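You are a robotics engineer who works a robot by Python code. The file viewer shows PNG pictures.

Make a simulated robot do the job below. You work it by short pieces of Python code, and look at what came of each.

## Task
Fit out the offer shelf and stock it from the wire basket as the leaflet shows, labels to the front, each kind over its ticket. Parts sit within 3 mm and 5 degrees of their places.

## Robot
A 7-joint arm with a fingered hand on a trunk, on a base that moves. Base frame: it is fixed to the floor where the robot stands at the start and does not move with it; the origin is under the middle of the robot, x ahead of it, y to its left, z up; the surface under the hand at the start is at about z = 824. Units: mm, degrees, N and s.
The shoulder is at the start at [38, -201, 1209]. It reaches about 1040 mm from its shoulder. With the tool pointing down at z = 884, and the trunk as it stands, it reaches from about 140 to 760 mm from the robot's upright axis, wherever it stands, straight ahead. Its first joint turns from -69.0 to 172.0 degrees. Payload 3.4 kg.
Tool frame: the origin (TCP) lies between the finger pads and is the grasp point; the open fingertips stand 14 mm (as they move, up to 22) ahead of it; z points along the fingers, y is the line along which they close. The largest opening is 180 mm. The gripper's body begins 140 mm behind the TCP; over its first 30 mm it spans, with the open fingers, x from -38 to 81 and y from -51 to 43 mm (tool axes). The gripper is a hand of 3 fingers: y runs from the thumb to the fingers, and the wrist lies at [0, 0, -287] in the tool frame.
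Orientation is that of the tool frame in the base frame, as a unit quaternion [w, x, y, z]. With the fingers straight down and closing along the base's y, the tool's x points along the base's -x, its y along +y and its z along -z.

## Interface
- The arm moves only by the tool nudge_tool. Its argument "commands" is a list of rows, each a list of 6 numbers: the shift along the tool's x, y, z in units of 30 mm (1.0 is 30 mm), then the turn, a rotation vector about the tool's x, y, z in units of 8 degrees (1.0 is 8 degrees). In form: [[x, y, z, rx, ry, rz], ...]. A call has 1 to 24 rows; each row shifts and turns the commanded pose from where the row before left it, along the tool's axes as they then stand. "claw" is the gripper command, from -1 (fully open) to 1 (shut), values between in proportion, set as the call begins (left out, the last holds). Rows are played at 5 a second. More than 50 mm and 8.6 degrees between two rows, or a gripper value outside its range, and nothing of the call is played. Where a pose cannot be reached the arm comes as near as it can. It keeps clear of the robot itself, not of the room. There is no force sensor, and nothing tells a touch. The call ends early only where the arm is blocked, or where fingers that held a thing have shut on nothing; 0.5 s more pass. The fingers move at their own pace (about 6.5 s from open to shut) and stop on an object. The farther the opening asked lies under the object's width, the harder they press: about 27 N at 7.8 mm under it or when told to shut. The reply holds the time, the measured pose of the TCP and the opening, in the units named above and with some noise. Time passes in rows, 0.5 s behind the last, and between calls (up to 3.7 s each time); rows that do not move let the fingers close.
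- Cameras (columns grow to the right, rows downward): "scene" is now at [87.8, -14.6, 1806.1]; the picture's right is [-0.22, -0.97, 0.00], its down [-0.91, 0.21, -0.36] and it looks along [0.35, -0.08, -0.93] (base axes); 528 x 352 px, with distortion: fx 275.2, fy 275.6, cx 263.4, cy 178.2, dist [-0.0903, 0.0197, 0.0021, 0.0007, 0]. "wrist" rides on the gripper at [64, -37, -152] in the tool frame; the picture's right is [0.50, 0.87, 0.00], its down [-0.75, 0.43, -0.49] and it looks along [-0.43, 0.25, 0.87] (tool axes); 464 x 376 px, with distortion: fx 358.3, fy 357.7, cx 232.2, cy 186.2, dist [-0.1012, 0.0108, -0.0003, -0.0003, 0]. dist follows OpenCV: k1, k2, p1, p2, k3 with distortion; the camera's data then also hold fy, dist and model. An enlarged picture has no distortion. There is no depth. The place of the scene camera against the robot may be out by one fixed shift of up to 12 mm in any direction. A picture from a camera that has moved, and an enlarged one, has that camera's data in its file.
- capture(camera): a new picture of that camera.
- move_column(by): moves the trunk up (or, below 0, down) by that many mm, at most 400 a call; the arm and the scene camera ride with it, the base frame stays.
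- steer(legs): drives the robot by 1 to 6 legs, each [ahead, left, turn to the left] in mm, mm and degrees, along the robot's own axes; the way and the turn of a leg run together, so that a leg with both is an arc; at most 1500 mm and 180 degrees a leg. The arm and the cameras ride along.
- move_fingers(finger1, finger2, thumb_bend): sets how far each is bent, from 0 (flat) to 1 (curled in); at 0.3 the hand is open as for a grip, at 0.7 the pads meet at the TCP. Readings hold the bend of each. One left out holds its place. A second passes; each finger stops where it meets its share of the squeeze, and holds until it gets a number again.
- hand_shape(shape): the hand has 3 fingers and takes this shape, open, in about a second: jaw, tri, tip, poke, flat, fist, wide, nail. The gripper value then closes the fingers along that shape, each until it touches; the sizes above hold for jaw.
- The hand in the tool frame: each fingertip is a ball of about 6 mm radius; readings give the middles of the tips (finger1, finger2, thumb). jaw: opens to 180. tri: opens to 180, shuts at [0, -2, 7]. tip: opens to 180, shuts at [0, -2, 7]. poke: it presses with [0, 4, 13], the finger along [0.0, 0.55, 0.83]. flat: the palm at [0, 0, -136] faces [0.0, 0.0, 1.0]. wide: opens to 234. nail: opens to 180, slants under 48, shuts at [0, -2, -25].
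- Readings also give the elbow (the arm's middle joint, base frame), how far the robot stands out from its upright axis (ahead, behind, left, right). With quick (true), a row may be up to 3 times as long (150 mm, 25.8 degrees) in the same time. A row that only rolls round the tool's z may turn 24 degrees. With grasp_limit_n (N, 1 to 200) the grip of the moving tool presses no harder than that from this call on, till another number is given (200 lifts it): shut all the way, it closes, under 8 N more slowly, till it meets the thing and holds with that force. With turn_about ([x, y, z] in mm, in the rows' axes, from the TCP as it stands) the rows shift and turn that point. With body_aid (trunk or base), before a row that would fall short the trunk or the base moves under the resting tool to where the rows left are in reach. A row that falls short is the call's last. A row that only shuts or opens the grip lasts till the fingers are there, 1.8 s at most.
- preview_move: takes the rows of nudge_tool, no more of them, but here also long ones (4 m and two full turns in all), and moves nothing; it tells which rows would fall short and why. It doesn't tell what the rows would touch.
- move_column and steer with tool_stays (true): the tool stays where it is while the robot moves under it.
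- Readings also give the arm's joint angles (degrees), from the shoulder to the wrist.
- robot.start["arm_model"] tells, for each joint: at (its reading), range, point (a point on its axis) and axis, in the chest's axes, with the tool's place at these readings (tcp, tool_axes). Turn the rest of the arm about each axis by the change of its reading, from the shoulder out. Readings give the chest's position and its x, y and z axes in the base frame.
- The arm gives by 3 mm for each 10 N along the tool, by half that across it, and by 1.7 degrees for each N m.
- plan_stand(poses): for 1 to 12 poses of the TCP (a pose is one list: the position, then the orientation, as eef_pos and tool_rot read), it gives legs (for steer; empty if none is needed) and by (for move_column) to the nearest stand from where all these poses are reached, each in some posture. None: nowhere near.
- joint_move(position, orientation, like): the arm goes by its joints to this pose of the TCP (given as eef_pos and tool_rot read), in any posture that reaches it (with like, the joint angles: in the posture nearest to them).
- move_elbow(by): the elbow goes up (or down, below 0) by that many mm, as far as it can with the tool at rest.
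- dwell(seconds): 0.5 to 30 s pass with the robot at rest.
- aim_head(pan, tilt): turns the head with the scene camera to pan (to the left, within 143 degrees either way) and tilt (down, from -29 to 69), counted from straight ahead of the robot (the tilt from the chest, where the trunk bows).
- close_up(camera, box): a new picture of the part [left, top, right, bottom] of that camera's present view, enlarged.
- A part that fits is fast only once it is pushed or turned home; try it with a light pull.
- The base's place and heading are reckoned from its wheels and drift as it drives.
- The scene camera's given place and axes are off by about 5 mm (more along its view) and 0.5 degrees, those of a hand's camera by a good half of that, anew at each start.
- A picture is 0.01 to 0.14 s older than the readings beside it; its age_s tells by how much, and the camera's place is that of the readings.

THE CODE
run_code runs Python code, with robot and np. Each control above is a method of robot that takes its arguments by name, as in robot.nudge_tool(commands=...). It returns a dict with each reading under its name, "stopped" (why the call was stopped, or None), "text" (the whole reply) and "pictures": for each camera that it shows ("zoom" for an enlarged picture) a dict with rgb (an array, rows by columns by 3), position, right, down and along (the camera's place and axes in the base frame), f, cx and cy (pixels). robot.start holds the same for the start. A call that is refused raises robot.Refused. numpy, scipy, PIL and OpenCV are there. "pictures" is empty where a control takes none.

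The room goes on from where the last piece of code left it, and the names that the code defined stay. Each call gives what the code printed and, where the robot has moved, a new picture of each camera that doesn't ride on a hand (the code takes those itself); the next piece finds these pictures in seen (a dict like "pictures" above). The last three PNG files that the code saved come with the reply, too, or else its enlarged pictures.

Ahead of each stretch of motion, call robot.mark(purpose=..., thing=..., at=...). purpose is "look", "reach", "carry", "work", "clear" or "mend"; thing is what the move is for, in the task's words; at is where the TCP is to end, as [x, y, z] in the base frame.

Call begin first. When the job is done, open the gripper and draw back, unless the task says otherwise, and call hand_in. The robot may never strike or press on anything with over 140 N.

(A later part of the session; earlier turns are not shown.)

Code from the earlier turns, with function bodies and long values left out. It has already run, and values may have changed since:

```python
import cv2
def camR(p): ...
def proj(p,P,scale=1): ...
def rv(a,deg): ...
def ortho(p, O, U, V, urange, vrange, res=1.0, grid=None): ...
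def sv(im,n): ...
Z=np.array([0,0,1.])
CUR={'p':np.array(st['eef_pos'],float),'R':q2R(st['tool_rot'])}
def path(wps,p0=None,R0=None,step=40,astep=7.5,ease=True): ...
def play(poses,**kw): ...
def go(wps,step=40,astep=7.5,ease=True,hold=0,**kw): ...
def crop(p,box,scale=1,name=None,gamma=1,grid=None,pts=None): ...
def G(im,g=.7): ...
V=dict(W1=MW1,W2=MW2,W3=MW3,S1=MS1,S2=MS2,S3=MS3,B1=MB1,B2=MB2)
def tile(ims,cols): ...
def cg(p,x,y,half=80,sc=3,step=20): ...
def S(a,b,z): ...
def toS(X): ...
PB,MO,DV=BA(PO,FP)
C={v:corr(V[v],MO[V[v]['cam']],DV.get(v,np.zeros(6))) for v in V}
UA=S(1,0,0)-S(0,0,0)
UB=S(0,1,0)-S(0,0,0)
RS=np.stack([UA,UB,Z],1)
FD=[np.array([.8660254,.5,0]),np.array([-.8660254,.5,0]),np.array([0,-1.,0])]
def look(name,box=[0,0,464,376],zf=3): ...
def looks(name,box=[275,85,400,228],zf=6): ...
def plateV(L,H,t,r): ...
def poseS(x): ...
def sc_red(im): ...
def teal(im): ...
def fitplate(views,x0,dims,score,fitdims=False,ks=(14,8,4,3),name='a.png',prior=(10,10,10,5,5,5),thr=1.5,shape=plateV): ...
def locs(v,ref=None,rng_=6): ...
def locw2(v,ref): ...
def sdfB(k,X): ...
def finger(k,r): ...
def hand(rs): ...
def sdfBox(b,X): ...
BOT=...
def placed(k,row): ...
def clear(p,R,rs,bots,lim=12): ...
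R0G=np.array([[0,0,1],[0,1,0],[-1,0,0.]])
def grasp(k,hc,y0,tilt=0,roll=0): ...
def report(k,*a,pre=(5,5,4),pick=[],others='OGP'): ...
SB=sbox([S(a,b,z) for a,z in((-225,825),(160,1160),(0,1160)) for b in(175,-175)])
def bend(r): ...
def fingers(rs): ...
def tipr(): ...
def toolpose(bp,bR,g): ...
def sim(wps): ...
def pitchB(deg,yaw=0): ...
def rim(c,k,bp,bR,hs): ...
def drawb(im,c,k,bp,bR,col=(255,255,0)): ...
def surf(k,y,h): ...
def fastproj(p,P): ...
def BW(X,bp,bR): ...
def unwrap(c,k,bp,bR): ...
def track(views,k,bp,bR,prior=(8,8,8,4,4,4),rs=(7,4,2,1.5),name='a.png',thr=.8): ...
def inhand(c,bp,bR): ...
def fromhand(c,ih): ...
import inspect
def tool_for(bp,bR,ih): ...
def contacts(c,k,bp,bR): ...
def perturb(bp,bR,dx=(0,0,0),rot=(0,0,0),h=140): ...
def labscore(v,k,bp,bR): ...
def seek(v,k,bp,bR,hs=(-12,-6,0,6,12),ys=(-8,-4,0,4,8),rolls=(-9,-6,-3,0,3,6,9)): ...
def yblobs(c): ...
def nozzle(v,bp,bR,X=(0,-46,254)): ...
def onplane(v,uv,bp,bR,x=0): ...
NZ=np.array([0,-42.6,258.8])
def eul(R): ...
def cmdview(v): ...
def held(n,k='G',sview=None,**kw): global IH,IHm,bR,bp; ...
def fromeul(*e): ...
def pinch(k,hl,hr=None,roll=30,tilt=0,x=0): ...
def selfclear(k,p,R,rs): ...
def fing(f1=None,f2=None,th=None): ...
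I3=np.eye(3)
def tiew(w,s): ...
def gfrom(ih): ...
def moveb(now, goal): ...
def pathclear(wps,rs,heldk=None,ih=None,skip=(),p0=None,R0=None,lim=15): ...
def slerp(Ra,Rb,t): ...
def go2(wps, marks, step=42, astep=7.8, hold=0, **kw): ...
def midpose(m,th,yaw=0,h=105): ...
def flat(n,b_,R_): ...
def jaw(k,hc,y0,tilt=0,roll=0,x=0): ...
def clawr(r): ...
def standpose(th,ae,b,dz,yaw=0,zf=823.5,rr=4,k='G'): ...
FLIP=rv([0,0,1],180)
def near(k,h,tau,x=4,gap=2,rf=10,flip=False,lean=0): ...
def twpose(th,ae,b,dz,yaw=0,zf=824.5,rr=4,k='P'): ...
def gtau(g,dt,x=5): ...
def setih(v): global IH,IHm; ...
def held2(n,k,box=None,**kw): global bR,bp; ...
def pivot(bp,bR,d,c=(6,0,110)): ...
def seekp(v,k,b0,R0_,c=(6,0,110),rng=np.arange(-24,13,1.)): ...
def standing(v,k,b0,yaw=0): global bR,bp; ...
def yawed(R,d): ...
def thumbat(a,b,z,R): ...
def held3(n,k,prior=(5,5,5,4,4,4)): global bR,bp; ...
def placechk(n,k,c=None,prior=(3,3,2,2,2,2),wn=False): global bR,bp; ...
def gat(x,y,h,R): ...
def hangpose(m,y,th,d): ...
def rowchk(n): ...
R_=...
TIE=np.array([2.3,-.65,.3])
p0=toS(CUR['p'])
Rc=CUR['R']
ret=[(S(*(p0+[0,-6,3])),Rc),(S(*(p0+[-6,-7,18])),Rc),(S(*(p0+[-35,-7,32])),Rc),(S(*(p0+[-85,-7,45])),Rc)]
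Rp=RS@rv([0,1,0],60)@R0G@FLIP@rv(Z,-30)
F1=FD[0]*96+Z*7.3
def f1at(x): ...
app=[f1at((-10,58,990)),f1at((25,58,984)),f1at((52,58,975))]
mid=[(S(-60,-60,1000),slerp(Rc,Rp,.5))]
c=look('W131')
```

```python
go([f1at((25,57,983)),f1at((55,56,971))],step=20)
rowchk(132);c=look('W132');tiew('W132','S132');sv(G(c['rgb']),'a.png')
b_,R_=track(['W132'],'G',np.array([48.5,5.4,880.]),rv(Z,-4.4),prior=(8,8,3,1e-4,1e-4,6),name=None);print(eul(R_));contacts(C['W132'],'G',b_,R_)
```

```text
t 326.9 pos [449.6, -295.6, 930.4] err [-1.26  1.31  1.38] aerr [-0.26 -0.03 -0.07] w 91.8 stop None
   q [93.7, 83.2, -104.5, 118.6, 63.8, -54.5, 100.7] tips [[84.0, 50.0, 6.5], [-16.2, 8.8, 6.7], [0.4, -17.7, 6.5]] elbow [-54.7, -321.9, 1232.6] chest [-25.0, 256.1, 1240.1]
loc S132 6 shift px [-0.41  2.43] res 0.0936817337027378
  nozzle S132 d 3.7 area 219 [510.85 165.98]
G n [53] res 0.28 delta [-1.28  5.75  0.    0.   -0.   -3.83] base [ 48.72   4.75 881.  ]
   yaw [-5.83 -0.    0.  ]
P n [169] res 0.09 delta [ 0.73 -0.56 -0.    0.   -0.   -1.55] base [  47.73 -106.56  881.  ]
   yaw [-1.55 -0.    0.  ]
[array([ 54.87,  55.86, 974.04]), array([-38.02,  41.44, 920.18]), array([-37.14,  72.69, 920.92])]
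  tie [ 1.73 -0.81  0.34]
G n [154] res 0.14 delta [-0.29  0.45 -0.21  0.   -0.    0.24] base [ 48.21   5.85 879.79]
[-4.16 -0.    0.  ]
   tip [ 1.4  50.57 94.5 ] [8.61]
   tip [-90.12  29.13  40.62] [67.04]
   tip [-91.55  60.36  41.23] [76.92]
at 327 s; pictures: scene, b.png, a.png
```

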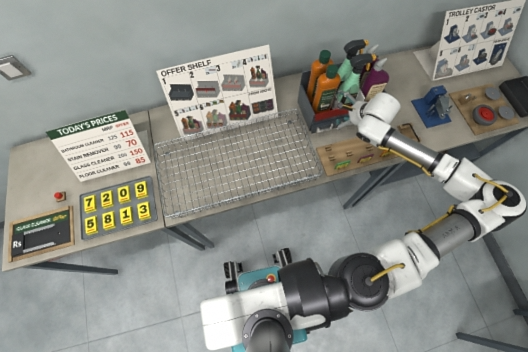

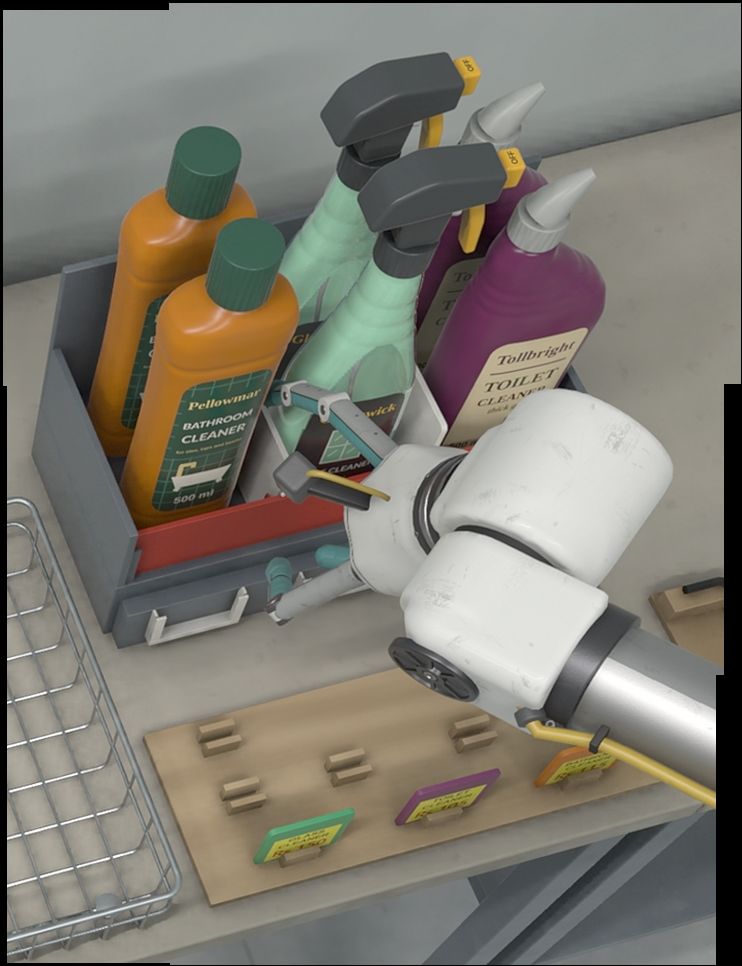

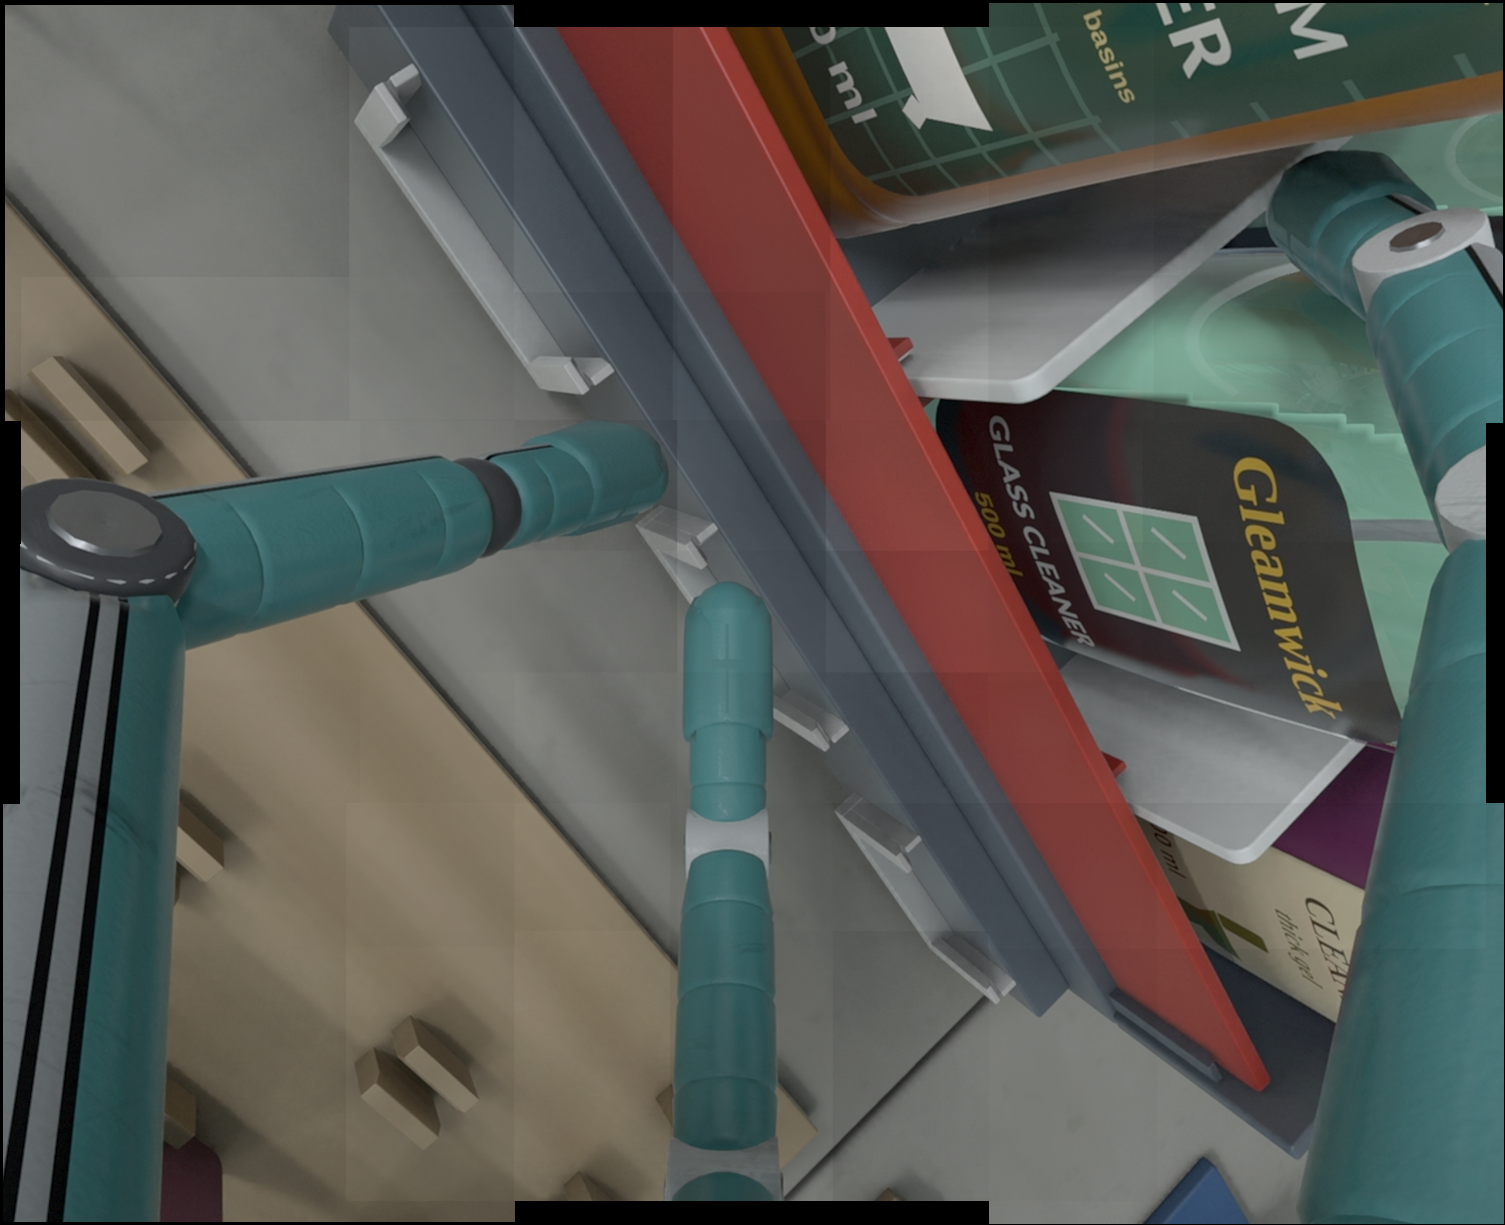

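```python
P0=CUR['p'].copy();Rr=CUR['R']
def dd(a,b,z): return (P0+UA*a+UB*b+Z*z,Rr)
play([dd(0,-4,-4),dd(-1.2,-6.5,-4.7),dd(-2.5,-9,-5.5),dd(-2.5,-9,-5.5),dd(-2.5,-4.5,-5.5)])
def g2chk(n,b0=(48,2,880.),y0=-2):
    s='S%d'%n;w='W%d'%n;looks(s,SB);locs(s);c=look(w);tiew(w,s)
    b_,R_=track([w],'G',np.array(b0),rv(Z,y0),prior=(8,8,3,1e-4,1e-4,6));print(eul(R_));contacts(C[w],'G',b_,R_)
    uv=nozzle(s,b_,R_,NZ);print('nozzle scene',onplane(s,uv,b_,R_))
g2chk(133)
```

```text
t 328.4 pos [445.9, -300.8, 924.1] err [-1.81  0.19  0.58] aerr [-0.55 -0.08  0.12] w 91.7 stop None
   q [93.0, 83.7, -104.5, 118.4, 63.5, -53.6, 100.0] tips [[81.9, 49.4, 8.1], [-16.2, 8.8, 6.7], [0.4, -17.7, 6.5]] elbow [-54.4, -322.1, 1232.8] chest [-25.0, 256.5, 1240.1]
loc S133 6 shift px [-0.49  2.76] res 0.11154909907719457
  tie [ 1.92 -0.88  0.46]
G n [150] res 0.14 delta [-0.28  0.64 -0.42  0.   -0.    0.39] base [ 47.72   2.64 879.58]
[-1.61 -0.    0.  ]
   tip [ 1.35 47.92 86.83] [5.38]
   tip [-89.87  30.55  35.33] [67.01]
   tip [-90.03  61.82  35.8 ] [76.12]
  nozzle S133 d 3.4 area 208 [515.45 164.12]
nozzle scene [  0.   -45.03 260.44]
at 328 s; pictures: scene, a.png
```

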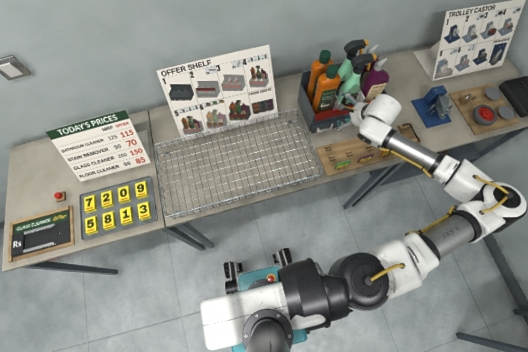

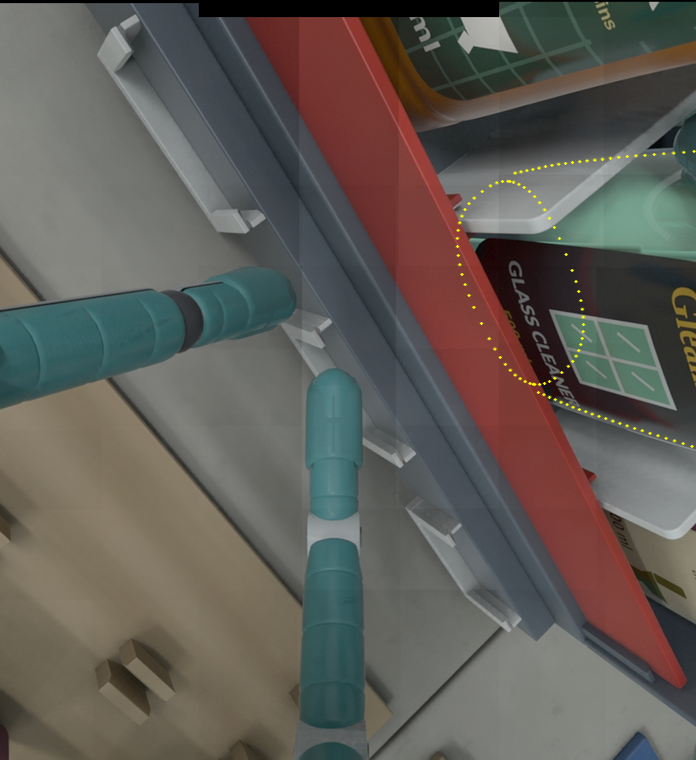

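```python
play([dd(-2.5,-8.5,-5.5),dd(-3.2,-11.2,-6),dd(-3.2,-11.2,-6),dd(-3.2,-6,-4.5)])
g2chk(134,(48,0,880.),-.5)
```

```text
t 329.9 pos [447.8, -303.3, 925.4] err [ 1.01 -0.94  0.88] aerr [-0.42  0.07  0.  ] w 92.8 stop None
   q [92.8, 83.7, -104.2, 118.1, 63.8, -53.7, 99.7] tips [[83.4, 50.8, 7.0], [-16.2, 8.8, 6.7], [0.4, -17.7, 6.5]] elbow [-54.4, -322.1, 1232.8] chest [-24.9, 256.2, 1240.1]
loc S134 6 shift px [-0.47  2.52] res 0.10970778100272582
  tie [ 1.81 -0.85  0.4 ]
G n [150] res 0.14 delta [-0.02 -0.88 -0.36  0.   -0.   -1.12] base [ 47.98  -0.88 879.64]
[-1.62 -0.    0.  ]
   tip [ 3.05 48.65 88.55] [6.14]
   tip [-89.47  31.87  35.23] [66.85]
   tip [-89.6   63.13  35.75] [76.28]
  nozzle S134 d 2.7 area 215 [520.33 163.34]
nozzle scene [  0.   -44.84 259.7 ]
at 330 s; pictures: scene, a.png
```

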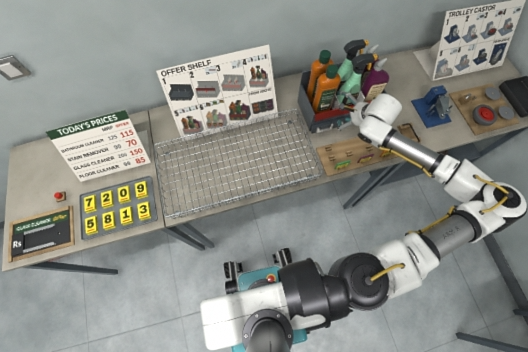

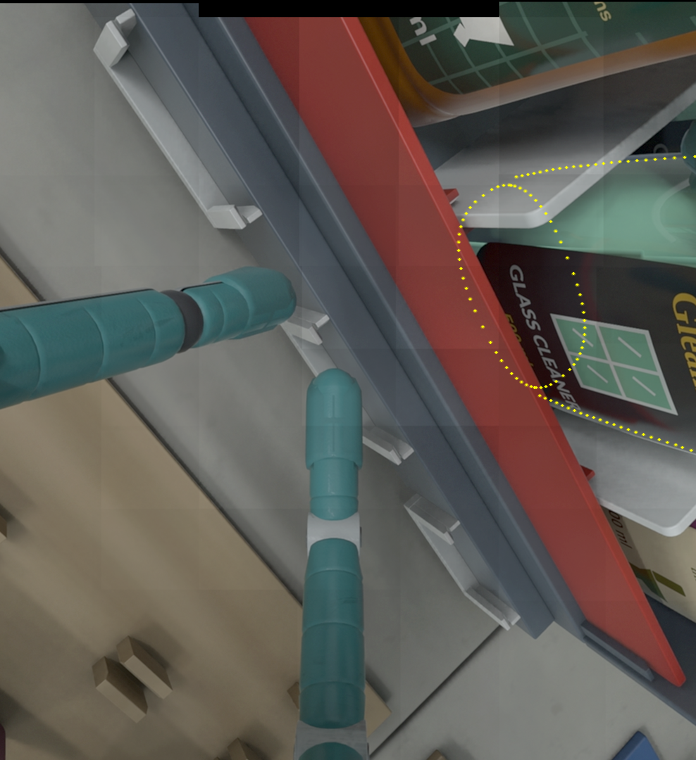

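```python
BOT['G2']=('G',np.array([48,-.9,880.])-TIE,rv(Z,-1.6))
ims=[cg(C['W131'],770,230,70,4),cg(C['W131'],845,390,70,4),cg(C['W131'],950,555,70,4),cg(C['W132'],390,110,70,4),cg(C['W132'],570,370,70,4),cg(C['W131'],1005,675,70,4)]
sv(tile(ims,3),'a.png')
sv(tile([G(crop(C['S127'],[220,700,680,900],3.5)['rgb']),],1),'b.png')
sv(G(crop(C['W131'],[250,770,690,1220],2.5)['rgb']),'c.png')
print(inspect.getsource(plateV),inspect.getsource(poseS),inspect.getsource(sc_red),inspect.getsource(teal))
```

```text
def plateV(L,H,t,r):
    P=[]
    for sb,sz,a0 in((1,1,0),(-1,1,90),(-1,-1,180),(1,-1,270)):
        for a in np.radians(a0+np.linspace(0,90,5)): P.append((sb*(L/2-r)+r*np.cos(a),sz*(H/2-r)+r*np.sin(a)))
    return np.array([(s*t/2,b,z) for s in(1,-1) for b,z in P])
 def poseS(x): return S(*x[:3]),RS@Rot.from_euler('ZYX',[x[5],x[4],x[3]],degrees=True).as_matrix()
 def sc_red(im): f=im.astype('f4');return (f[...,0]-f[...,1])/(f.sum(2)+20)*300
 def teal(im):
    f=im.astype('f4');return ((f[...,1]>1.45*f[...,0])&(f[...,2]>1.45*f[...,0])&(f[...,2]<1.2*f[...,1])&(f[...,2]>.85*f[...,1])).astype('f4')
at 330 s; pictures: a.png, b.png, c.png
```

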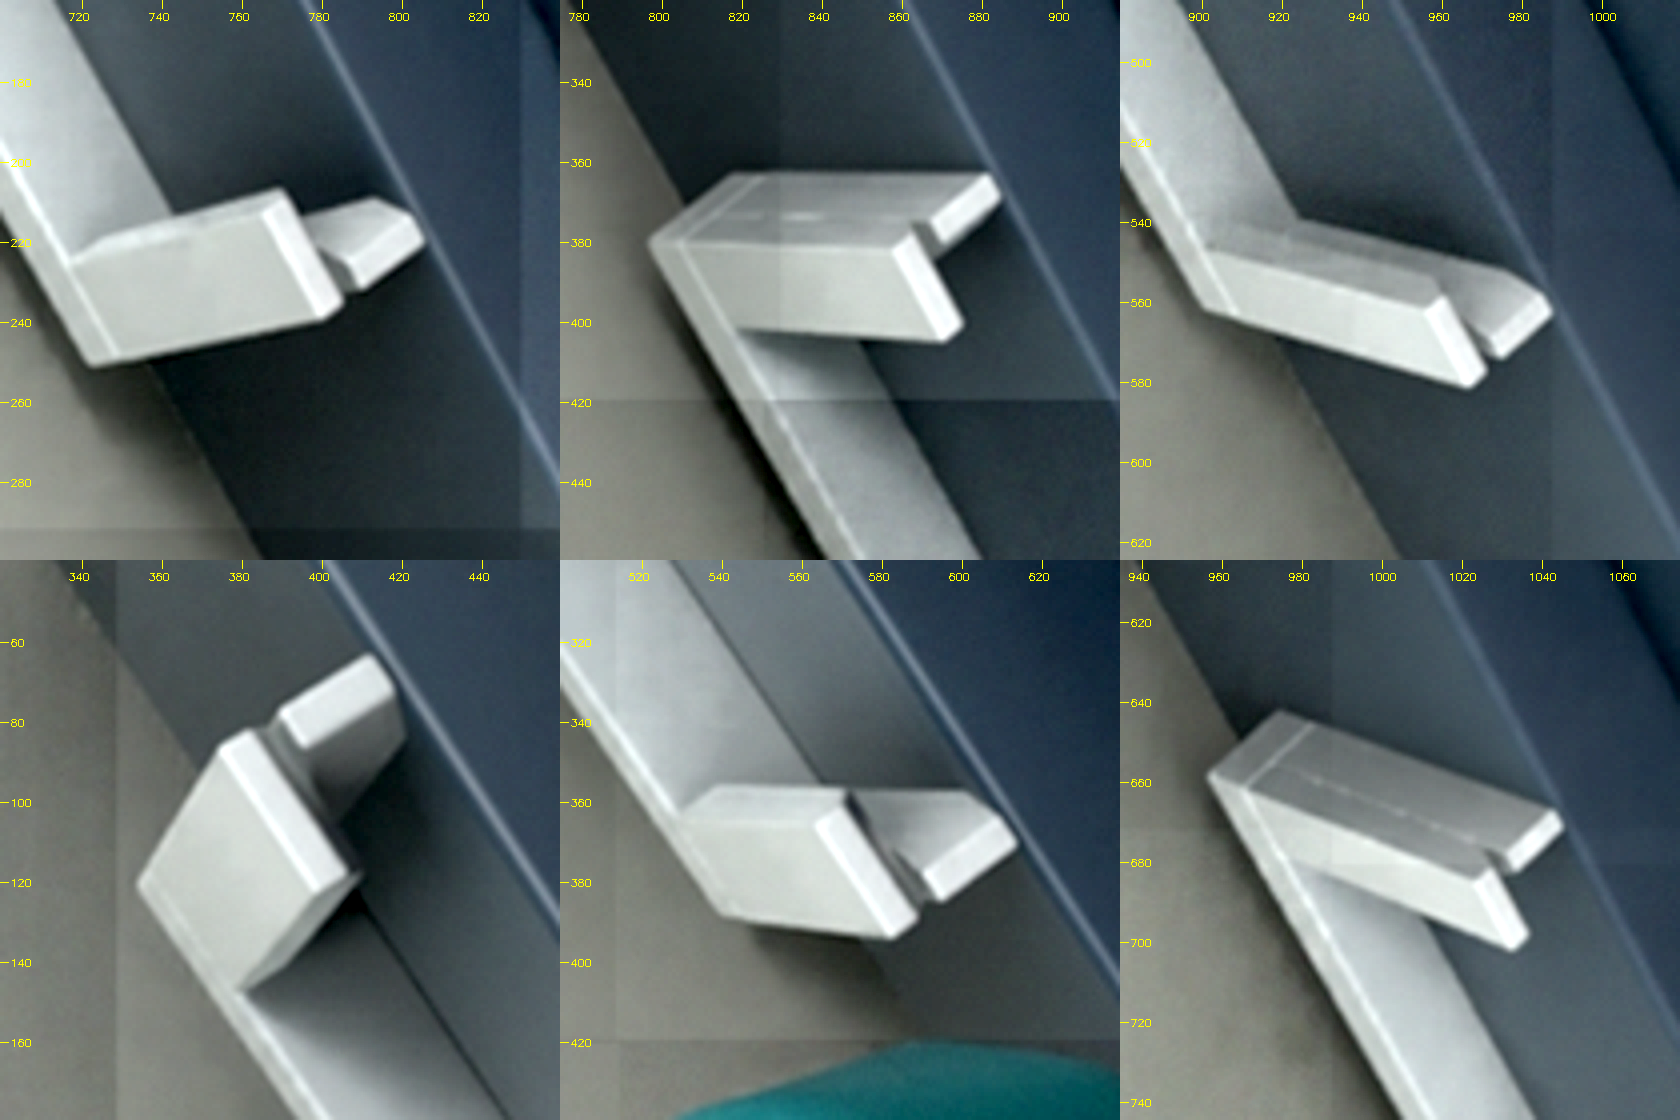

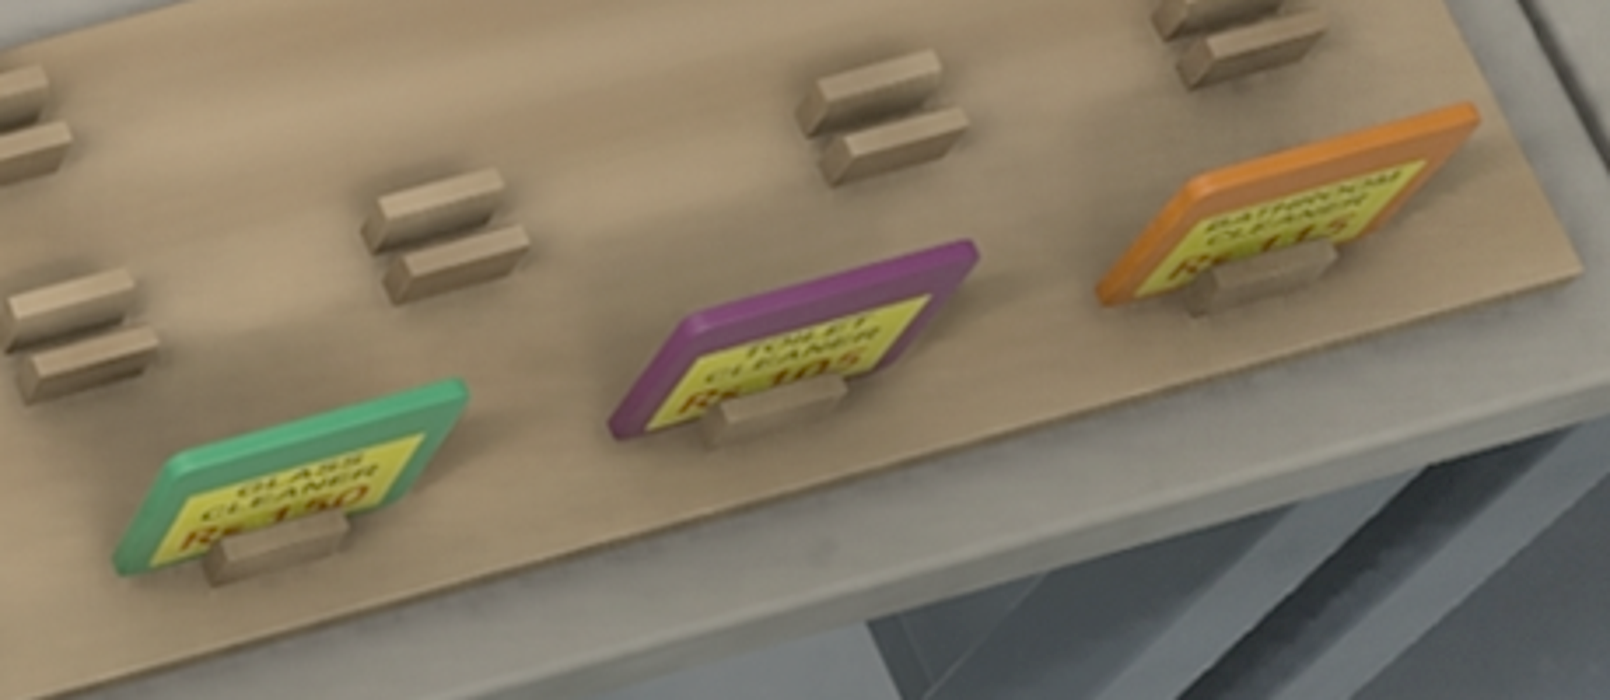

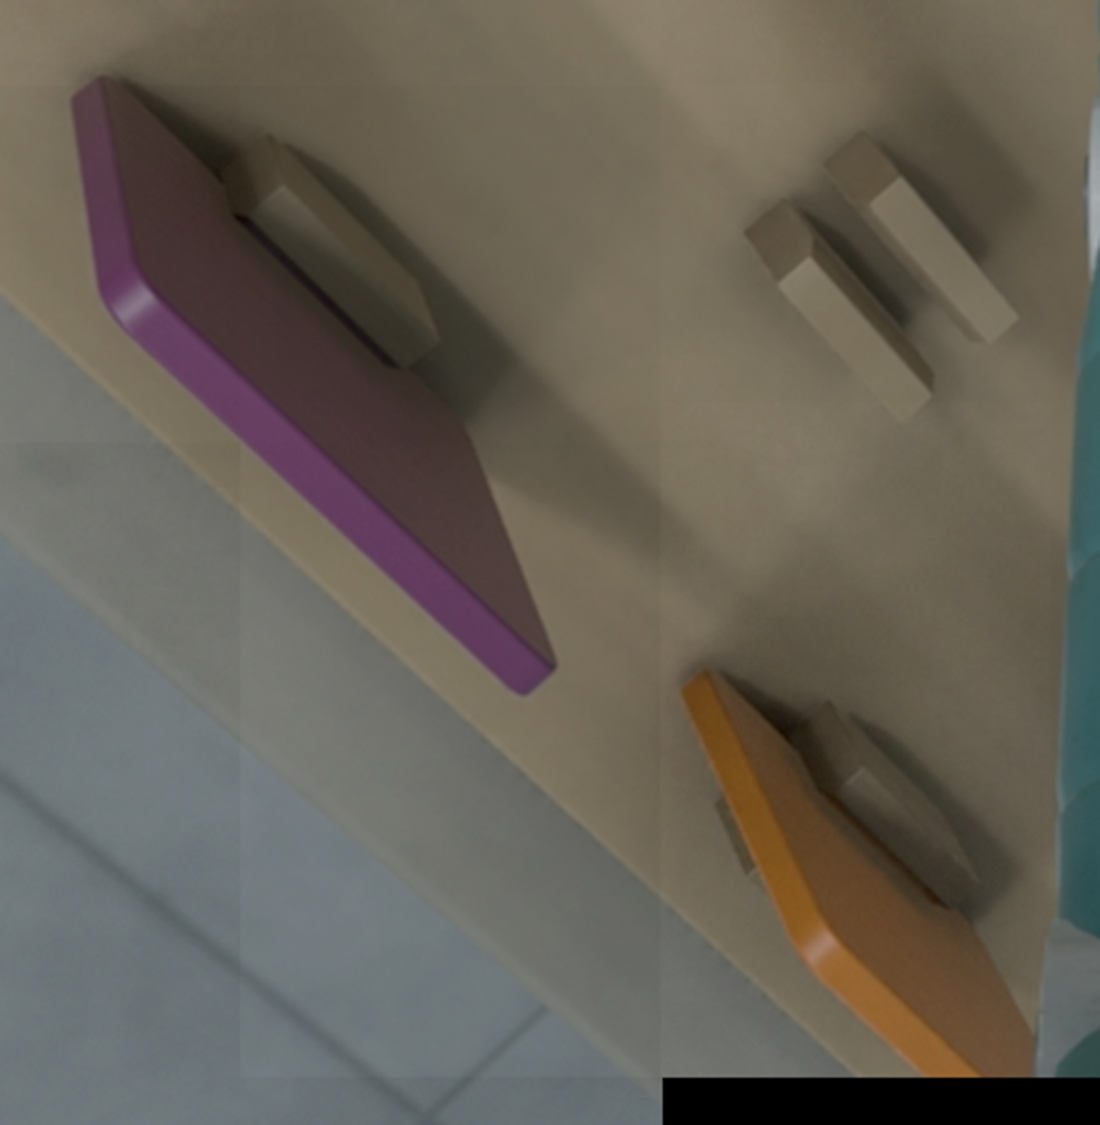

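```python
import inspect
r=robot.capture(camera='scene'); pS_=r['pictures']['scene']
sv(cv2.resize(pS_['rgb'],None,fx=2,fy=2,interpolation=cv2.INTER_CUBIC),'a.png')
for b in (100,0,-100): print(proj(pS_,S(-195.6,b,860)))
r=robot.capture(camera='wrist'); sv(cv2.resize(r['pictures']['wrist']['rgb'],None,fx=2,fy=2,interpolation=cv2.INTER_CUBIC),'b.png')
sv(V['S127']['rgb'],'c.png')
```

```text
[[341.16 162.36]]
[[364.25 155.92]]
[[386.55 149.71]]
at 330 s; pictures: a.png, b.png, c.png
```

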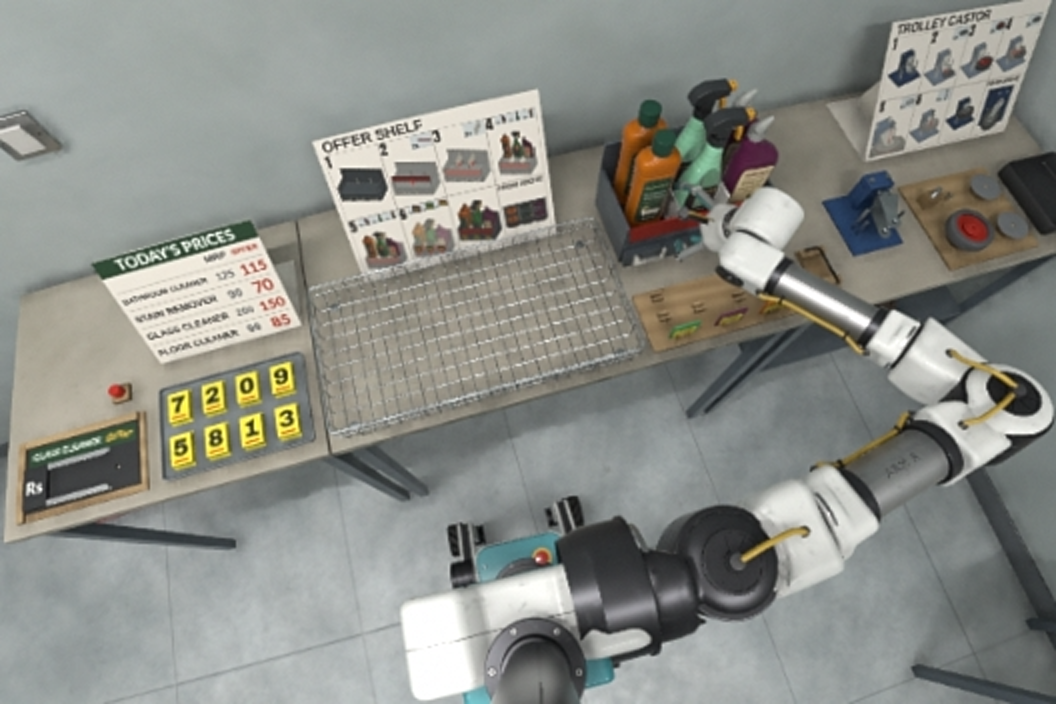

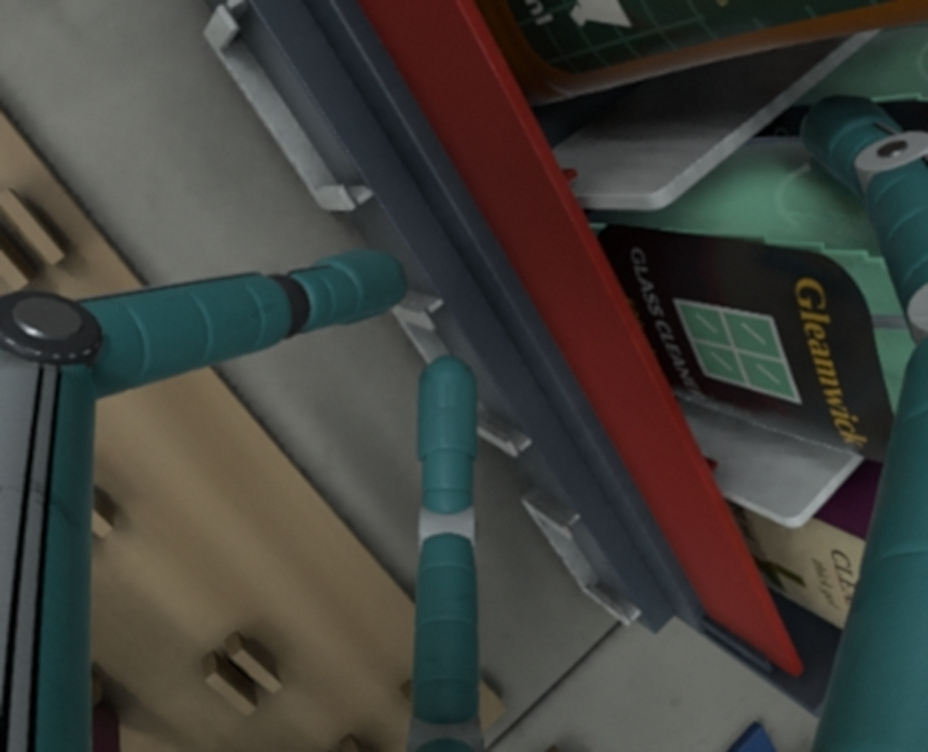

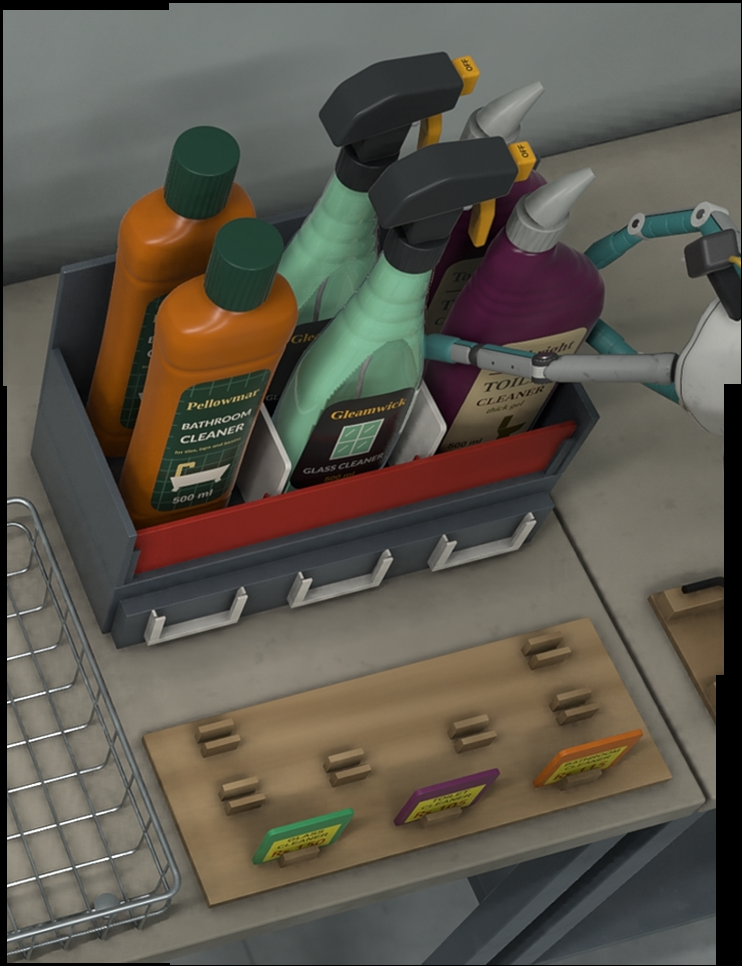

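```python
# which views see the tickets
vis={}
for k,c in C.items():
    try:
        row=[]
        for b in (100,0,-100):
            X=S(-195.6,b,860);d=(X-c['position'])@camR(c)
            uv=proj(c,X)[0];h,w=c['rgb'].shape[:2]
            ok=d[2]>0 and abs(d[0]/d[2])<1.1 and abs(d[1]/d[2])<1.1 and 20<uv[0]<w-20 and 20<uv[1]<h-20
            row.append(int(ok))
        if any(row): vis[k]=row
    except Exception as e: pass
print({k:''.join(map(str,v)) for k,v in vis.items()})
print([k for k in vis if k in DV])
```

```text
{'W2': '111', 'W3': '011', 'S1': '111', 'S2': '111', 'S3': '111', 'W4': '011', 'S4': '111', 'W5': '011', 'S6': '111', 'S7': '111', 'S8': '111', 'S9': '111', 'S10': '111', 'S11': '111', 'S12': '111', 'S13': '111', 'S14': '111', 'S15': '111', 'S16': '111', 'S17': '111', 'S18': '111', 'S19': '111', 'S20': '111', 'S21': '111', 'S22': '111', 'S23': '111', 'S24': '111', 'S25': '111', 'S26': '111', 'S27': '111', 'S28': '111', 'S29': '111', 'S30': '111', 'S31': '111', 'S32': '111', 'S33': '111', 'S34': '111', 'S35': '111', 'W36': '001', 'S37': '111', 'S38': '111', 'S39': '111', 'S40': '111', 'S41': '111', 'W42': '111', 'S42': '111', 'S43': '111', 'S44': '111', 'S45': '111', 'S46': '111', 'S47': '111', 'S48': '111', 'S68': '111', 'S69': '111', 'S70': '111', 'S71': '111', 'S83': '111', 'S84': '111', 'S85': '111', 'S92': '111', 'S93': '111', 'S94': '111', 'S104': '111', 'S105': '111', 'S106': '111', 'S107': '111', 'S114': '111', 'S115': '111', 'S116': '111', 'S117': '111', 'S118': '111', 'S125': '111', 'S126': '111', 'S127': '111', 'S128': '111', 'S129': '111', 'S130': '111', 'S131': '111', 'W131': '111', 'S132': '111', 'W132': '010', 'S133': '111', 'W133': '010', 'S134': '111', 'W134': '010'}
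['W2', 'W3', 'S2', 'S3', 'S6', 'S7', 'S8', 'S9', 'S10', 'S11', 'S12', 'S13', 'S14', 'S15', 'S16', 'S17', 'S18', 'S19', 'S20', 'S21', 'S22', 'S23', 'S24', 'S25', 'S26', 'S27', 'S28', 'S29', 'S30', 'S31', 'S32', 'S33', 'S34', 'S35', 'S37', 'S38', 'S39', 'S40', 'S41', 'S42', 'S43', 'S44', 'S45', 'S46', 'S47', 'S48', 'S68', 'S69', 'S70', 'S71', 'S83', 'S84', 'S85', 'S92', 'S93', 'S94', 'S104', 'S105', 'S106', 'S107', 'S114', 'S115', 'S116', 'S117', 'S118', 'S125', 'S126', 'S127', 'S128', 'S129', 'S130', 'S131', 'W131', 'S132', 'W132', 'S133', 'W133', 'S134', 'W134']
at 330 s; pictures: none, as the robot has not moved
```

```python
T=[]
for v in ['W2','S1','S48','W42','S68','S127','W131']:
    im=ortho(C[v],S(-197.6,0,0),UB,Z,(145,-145),(892,820),res=4.5,grid=10)
    im=G(im).copy();cv2.putText(im,v,(40,40),0,1,(255,255,255),2);T.append(im)
sv(np.vstack(T[:4]),'a.png');sv(np.vstack(T[4:]),'b.png')
```

```text
at 330 s; pictures: a.png, b.png
```

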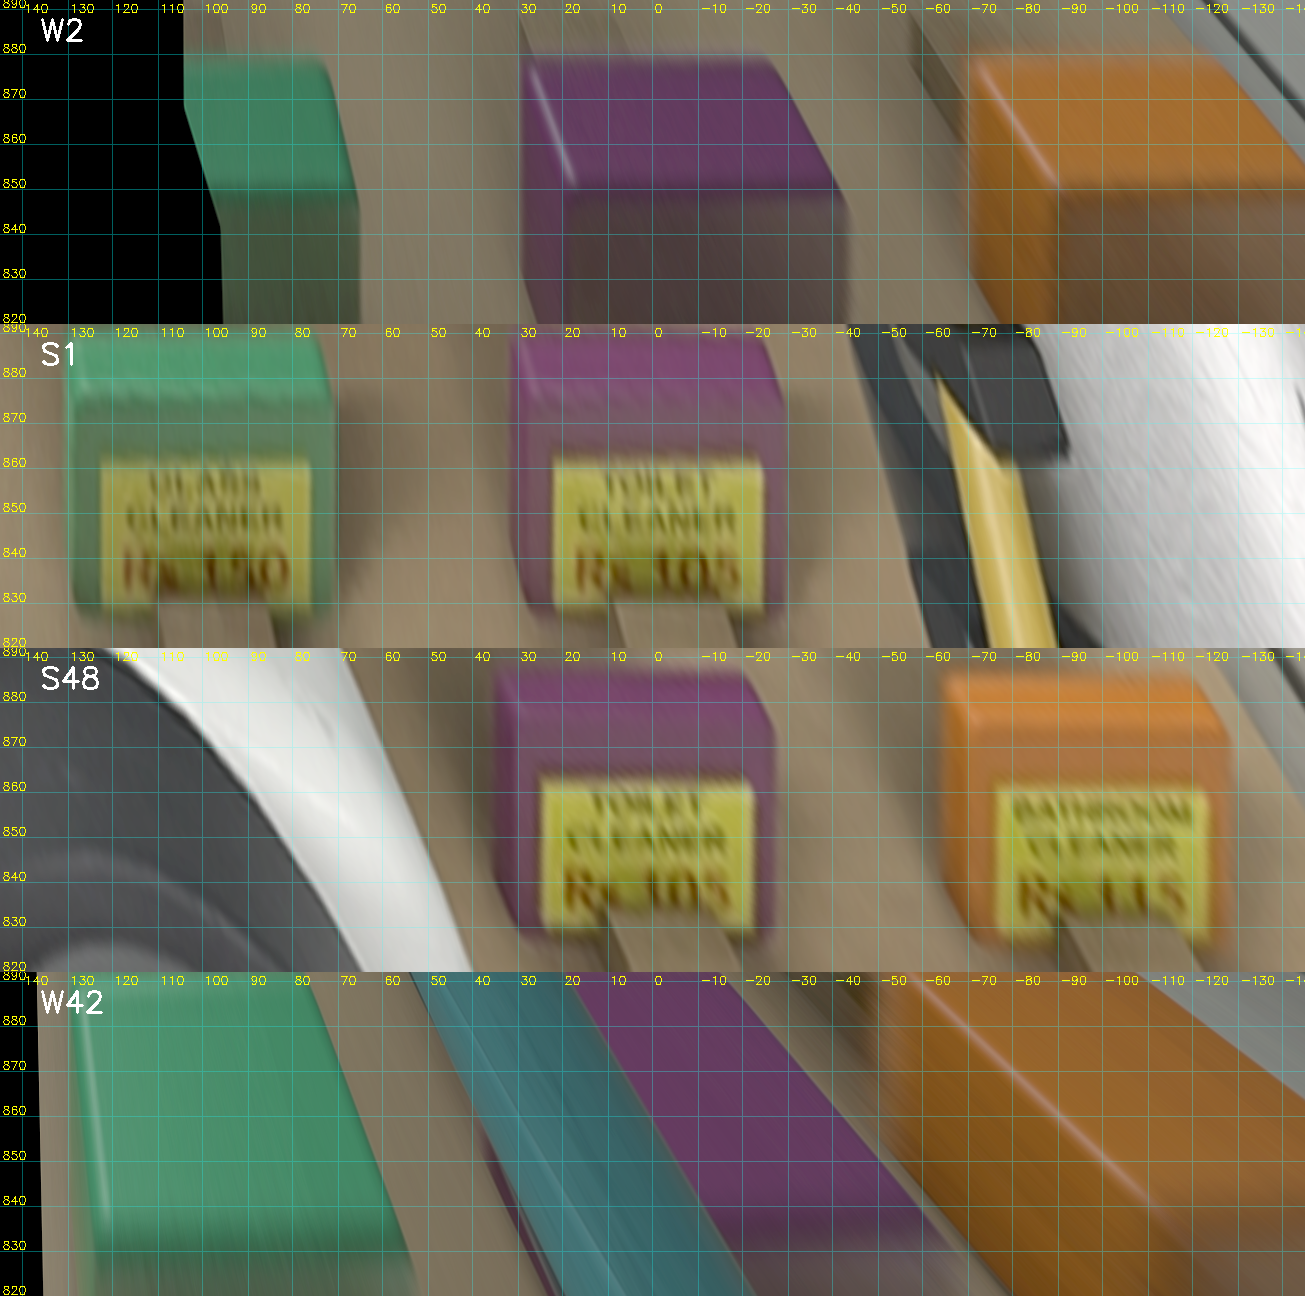

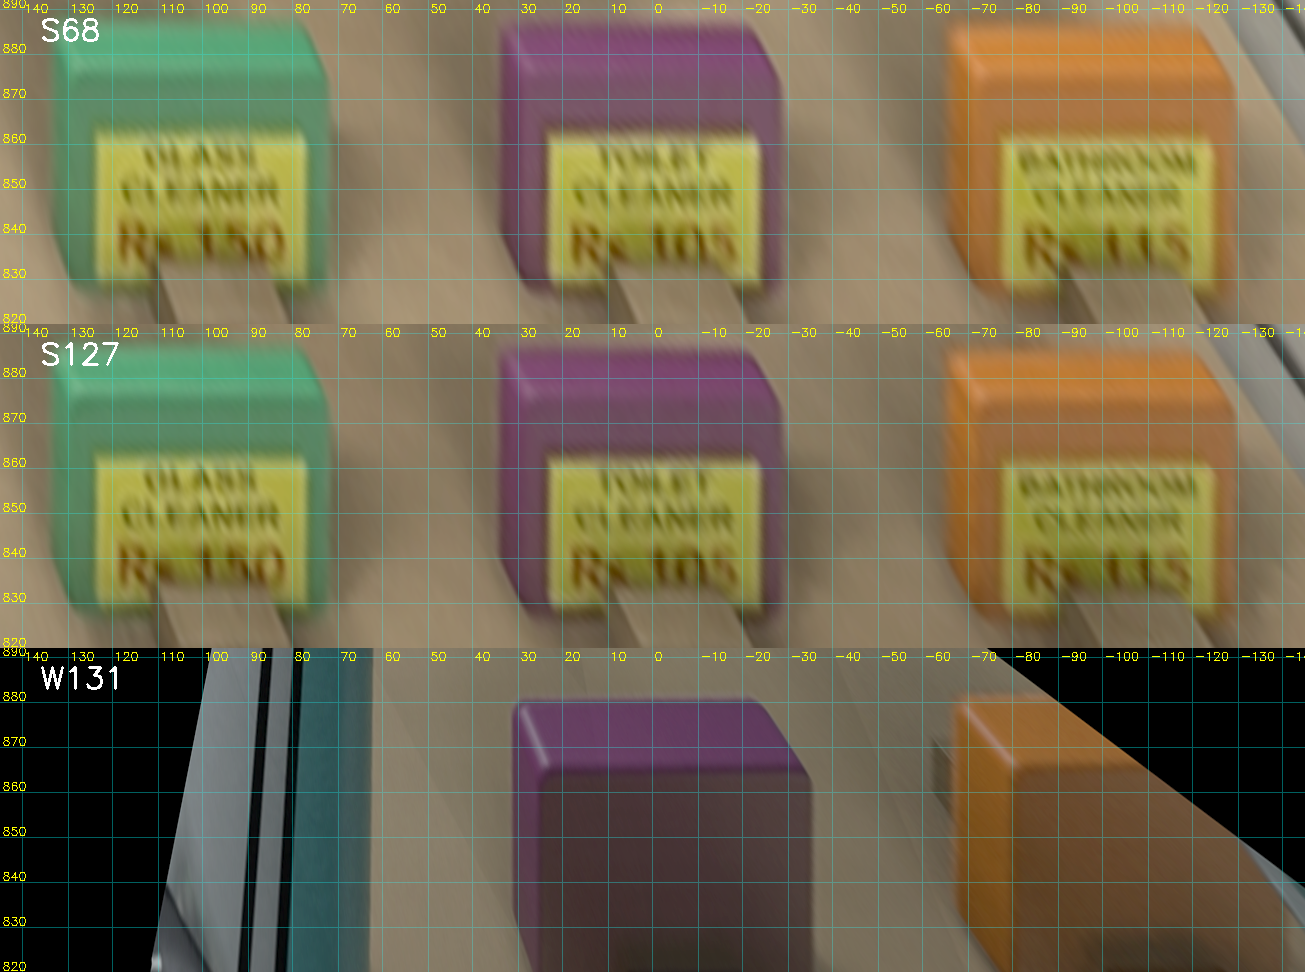

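```python
def sc_green(im): f=im.astype('f4');return np.clip((f[...,1]-f[...,0])/(f.sum(2)+20)*300,-12,14)*2
def sc_purple(im): f=im.astype('f4');return np.clip((f[...,2]-f[...,1])/(f.sum(2)+20)*300,-20,8)*2
def sc_orange(im): f=im.astype('f4');return np.clip((f[...,0]-f[...,2])/(f.sum(2)+20)*300,30,85)
SCT={'G':sc_green,'P':sc_purple,'O':sc_orange}
TK={}
TK['G']=fitplate(['W2','W42','S68','S127'],[-195.6,100.5,852,0,0,0],[58,50,4,2],sc_green,fitdims=True,ks=(8,4,3),name='a.png')
TK['P']=fitplate(['W2','W3','W131','S127'],[-195.6,0.3,852,0,0,0],[58,50,4,2],sc_purple,fitdims=True,ks=(8,4,3),name='b.png')
TK['O']=fitplate(['W2','W3','W4','S127'],[-195.6,-101,852,0,0,0],[58,50,4,2],sc_orange,fitdims=True,ks=(8,4,3),name=None)
p=robot.close_up(camera='scene',box=[195,95,285,135])['pictures']['zoom']
sv(cv2.resize(p['rgb'],None,fx=2.5,fy=2.5,interpolation=cv2.INTER_CUBIC),'c.png')
```

```text
pose [-196.07  100.72  853.18    0.81   -1.43   -0.27] dims [57.41 55.39  4.16  4.76] n [42, 111, 64, 73] med [1.93, 0.27, 0.18, 0.2]
pose [-196.13    1.16  853.81    0.17   -0.57    0.11] dims [60.59 53.96  2.56  9.13] n [78, 76, 104, 64] med [0.57, 2.18, 0.69, 0.26]
pose [-195.72  -99.75  853.32    0.98   -0.66   -0.45] dims [56.51 47.48  4.19  1.31] n [75, 68, 15, 88] med [0.9, 0.41, 0.49, 0.61]
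at 330 s; pictures: a.png, b.png, c.png
```

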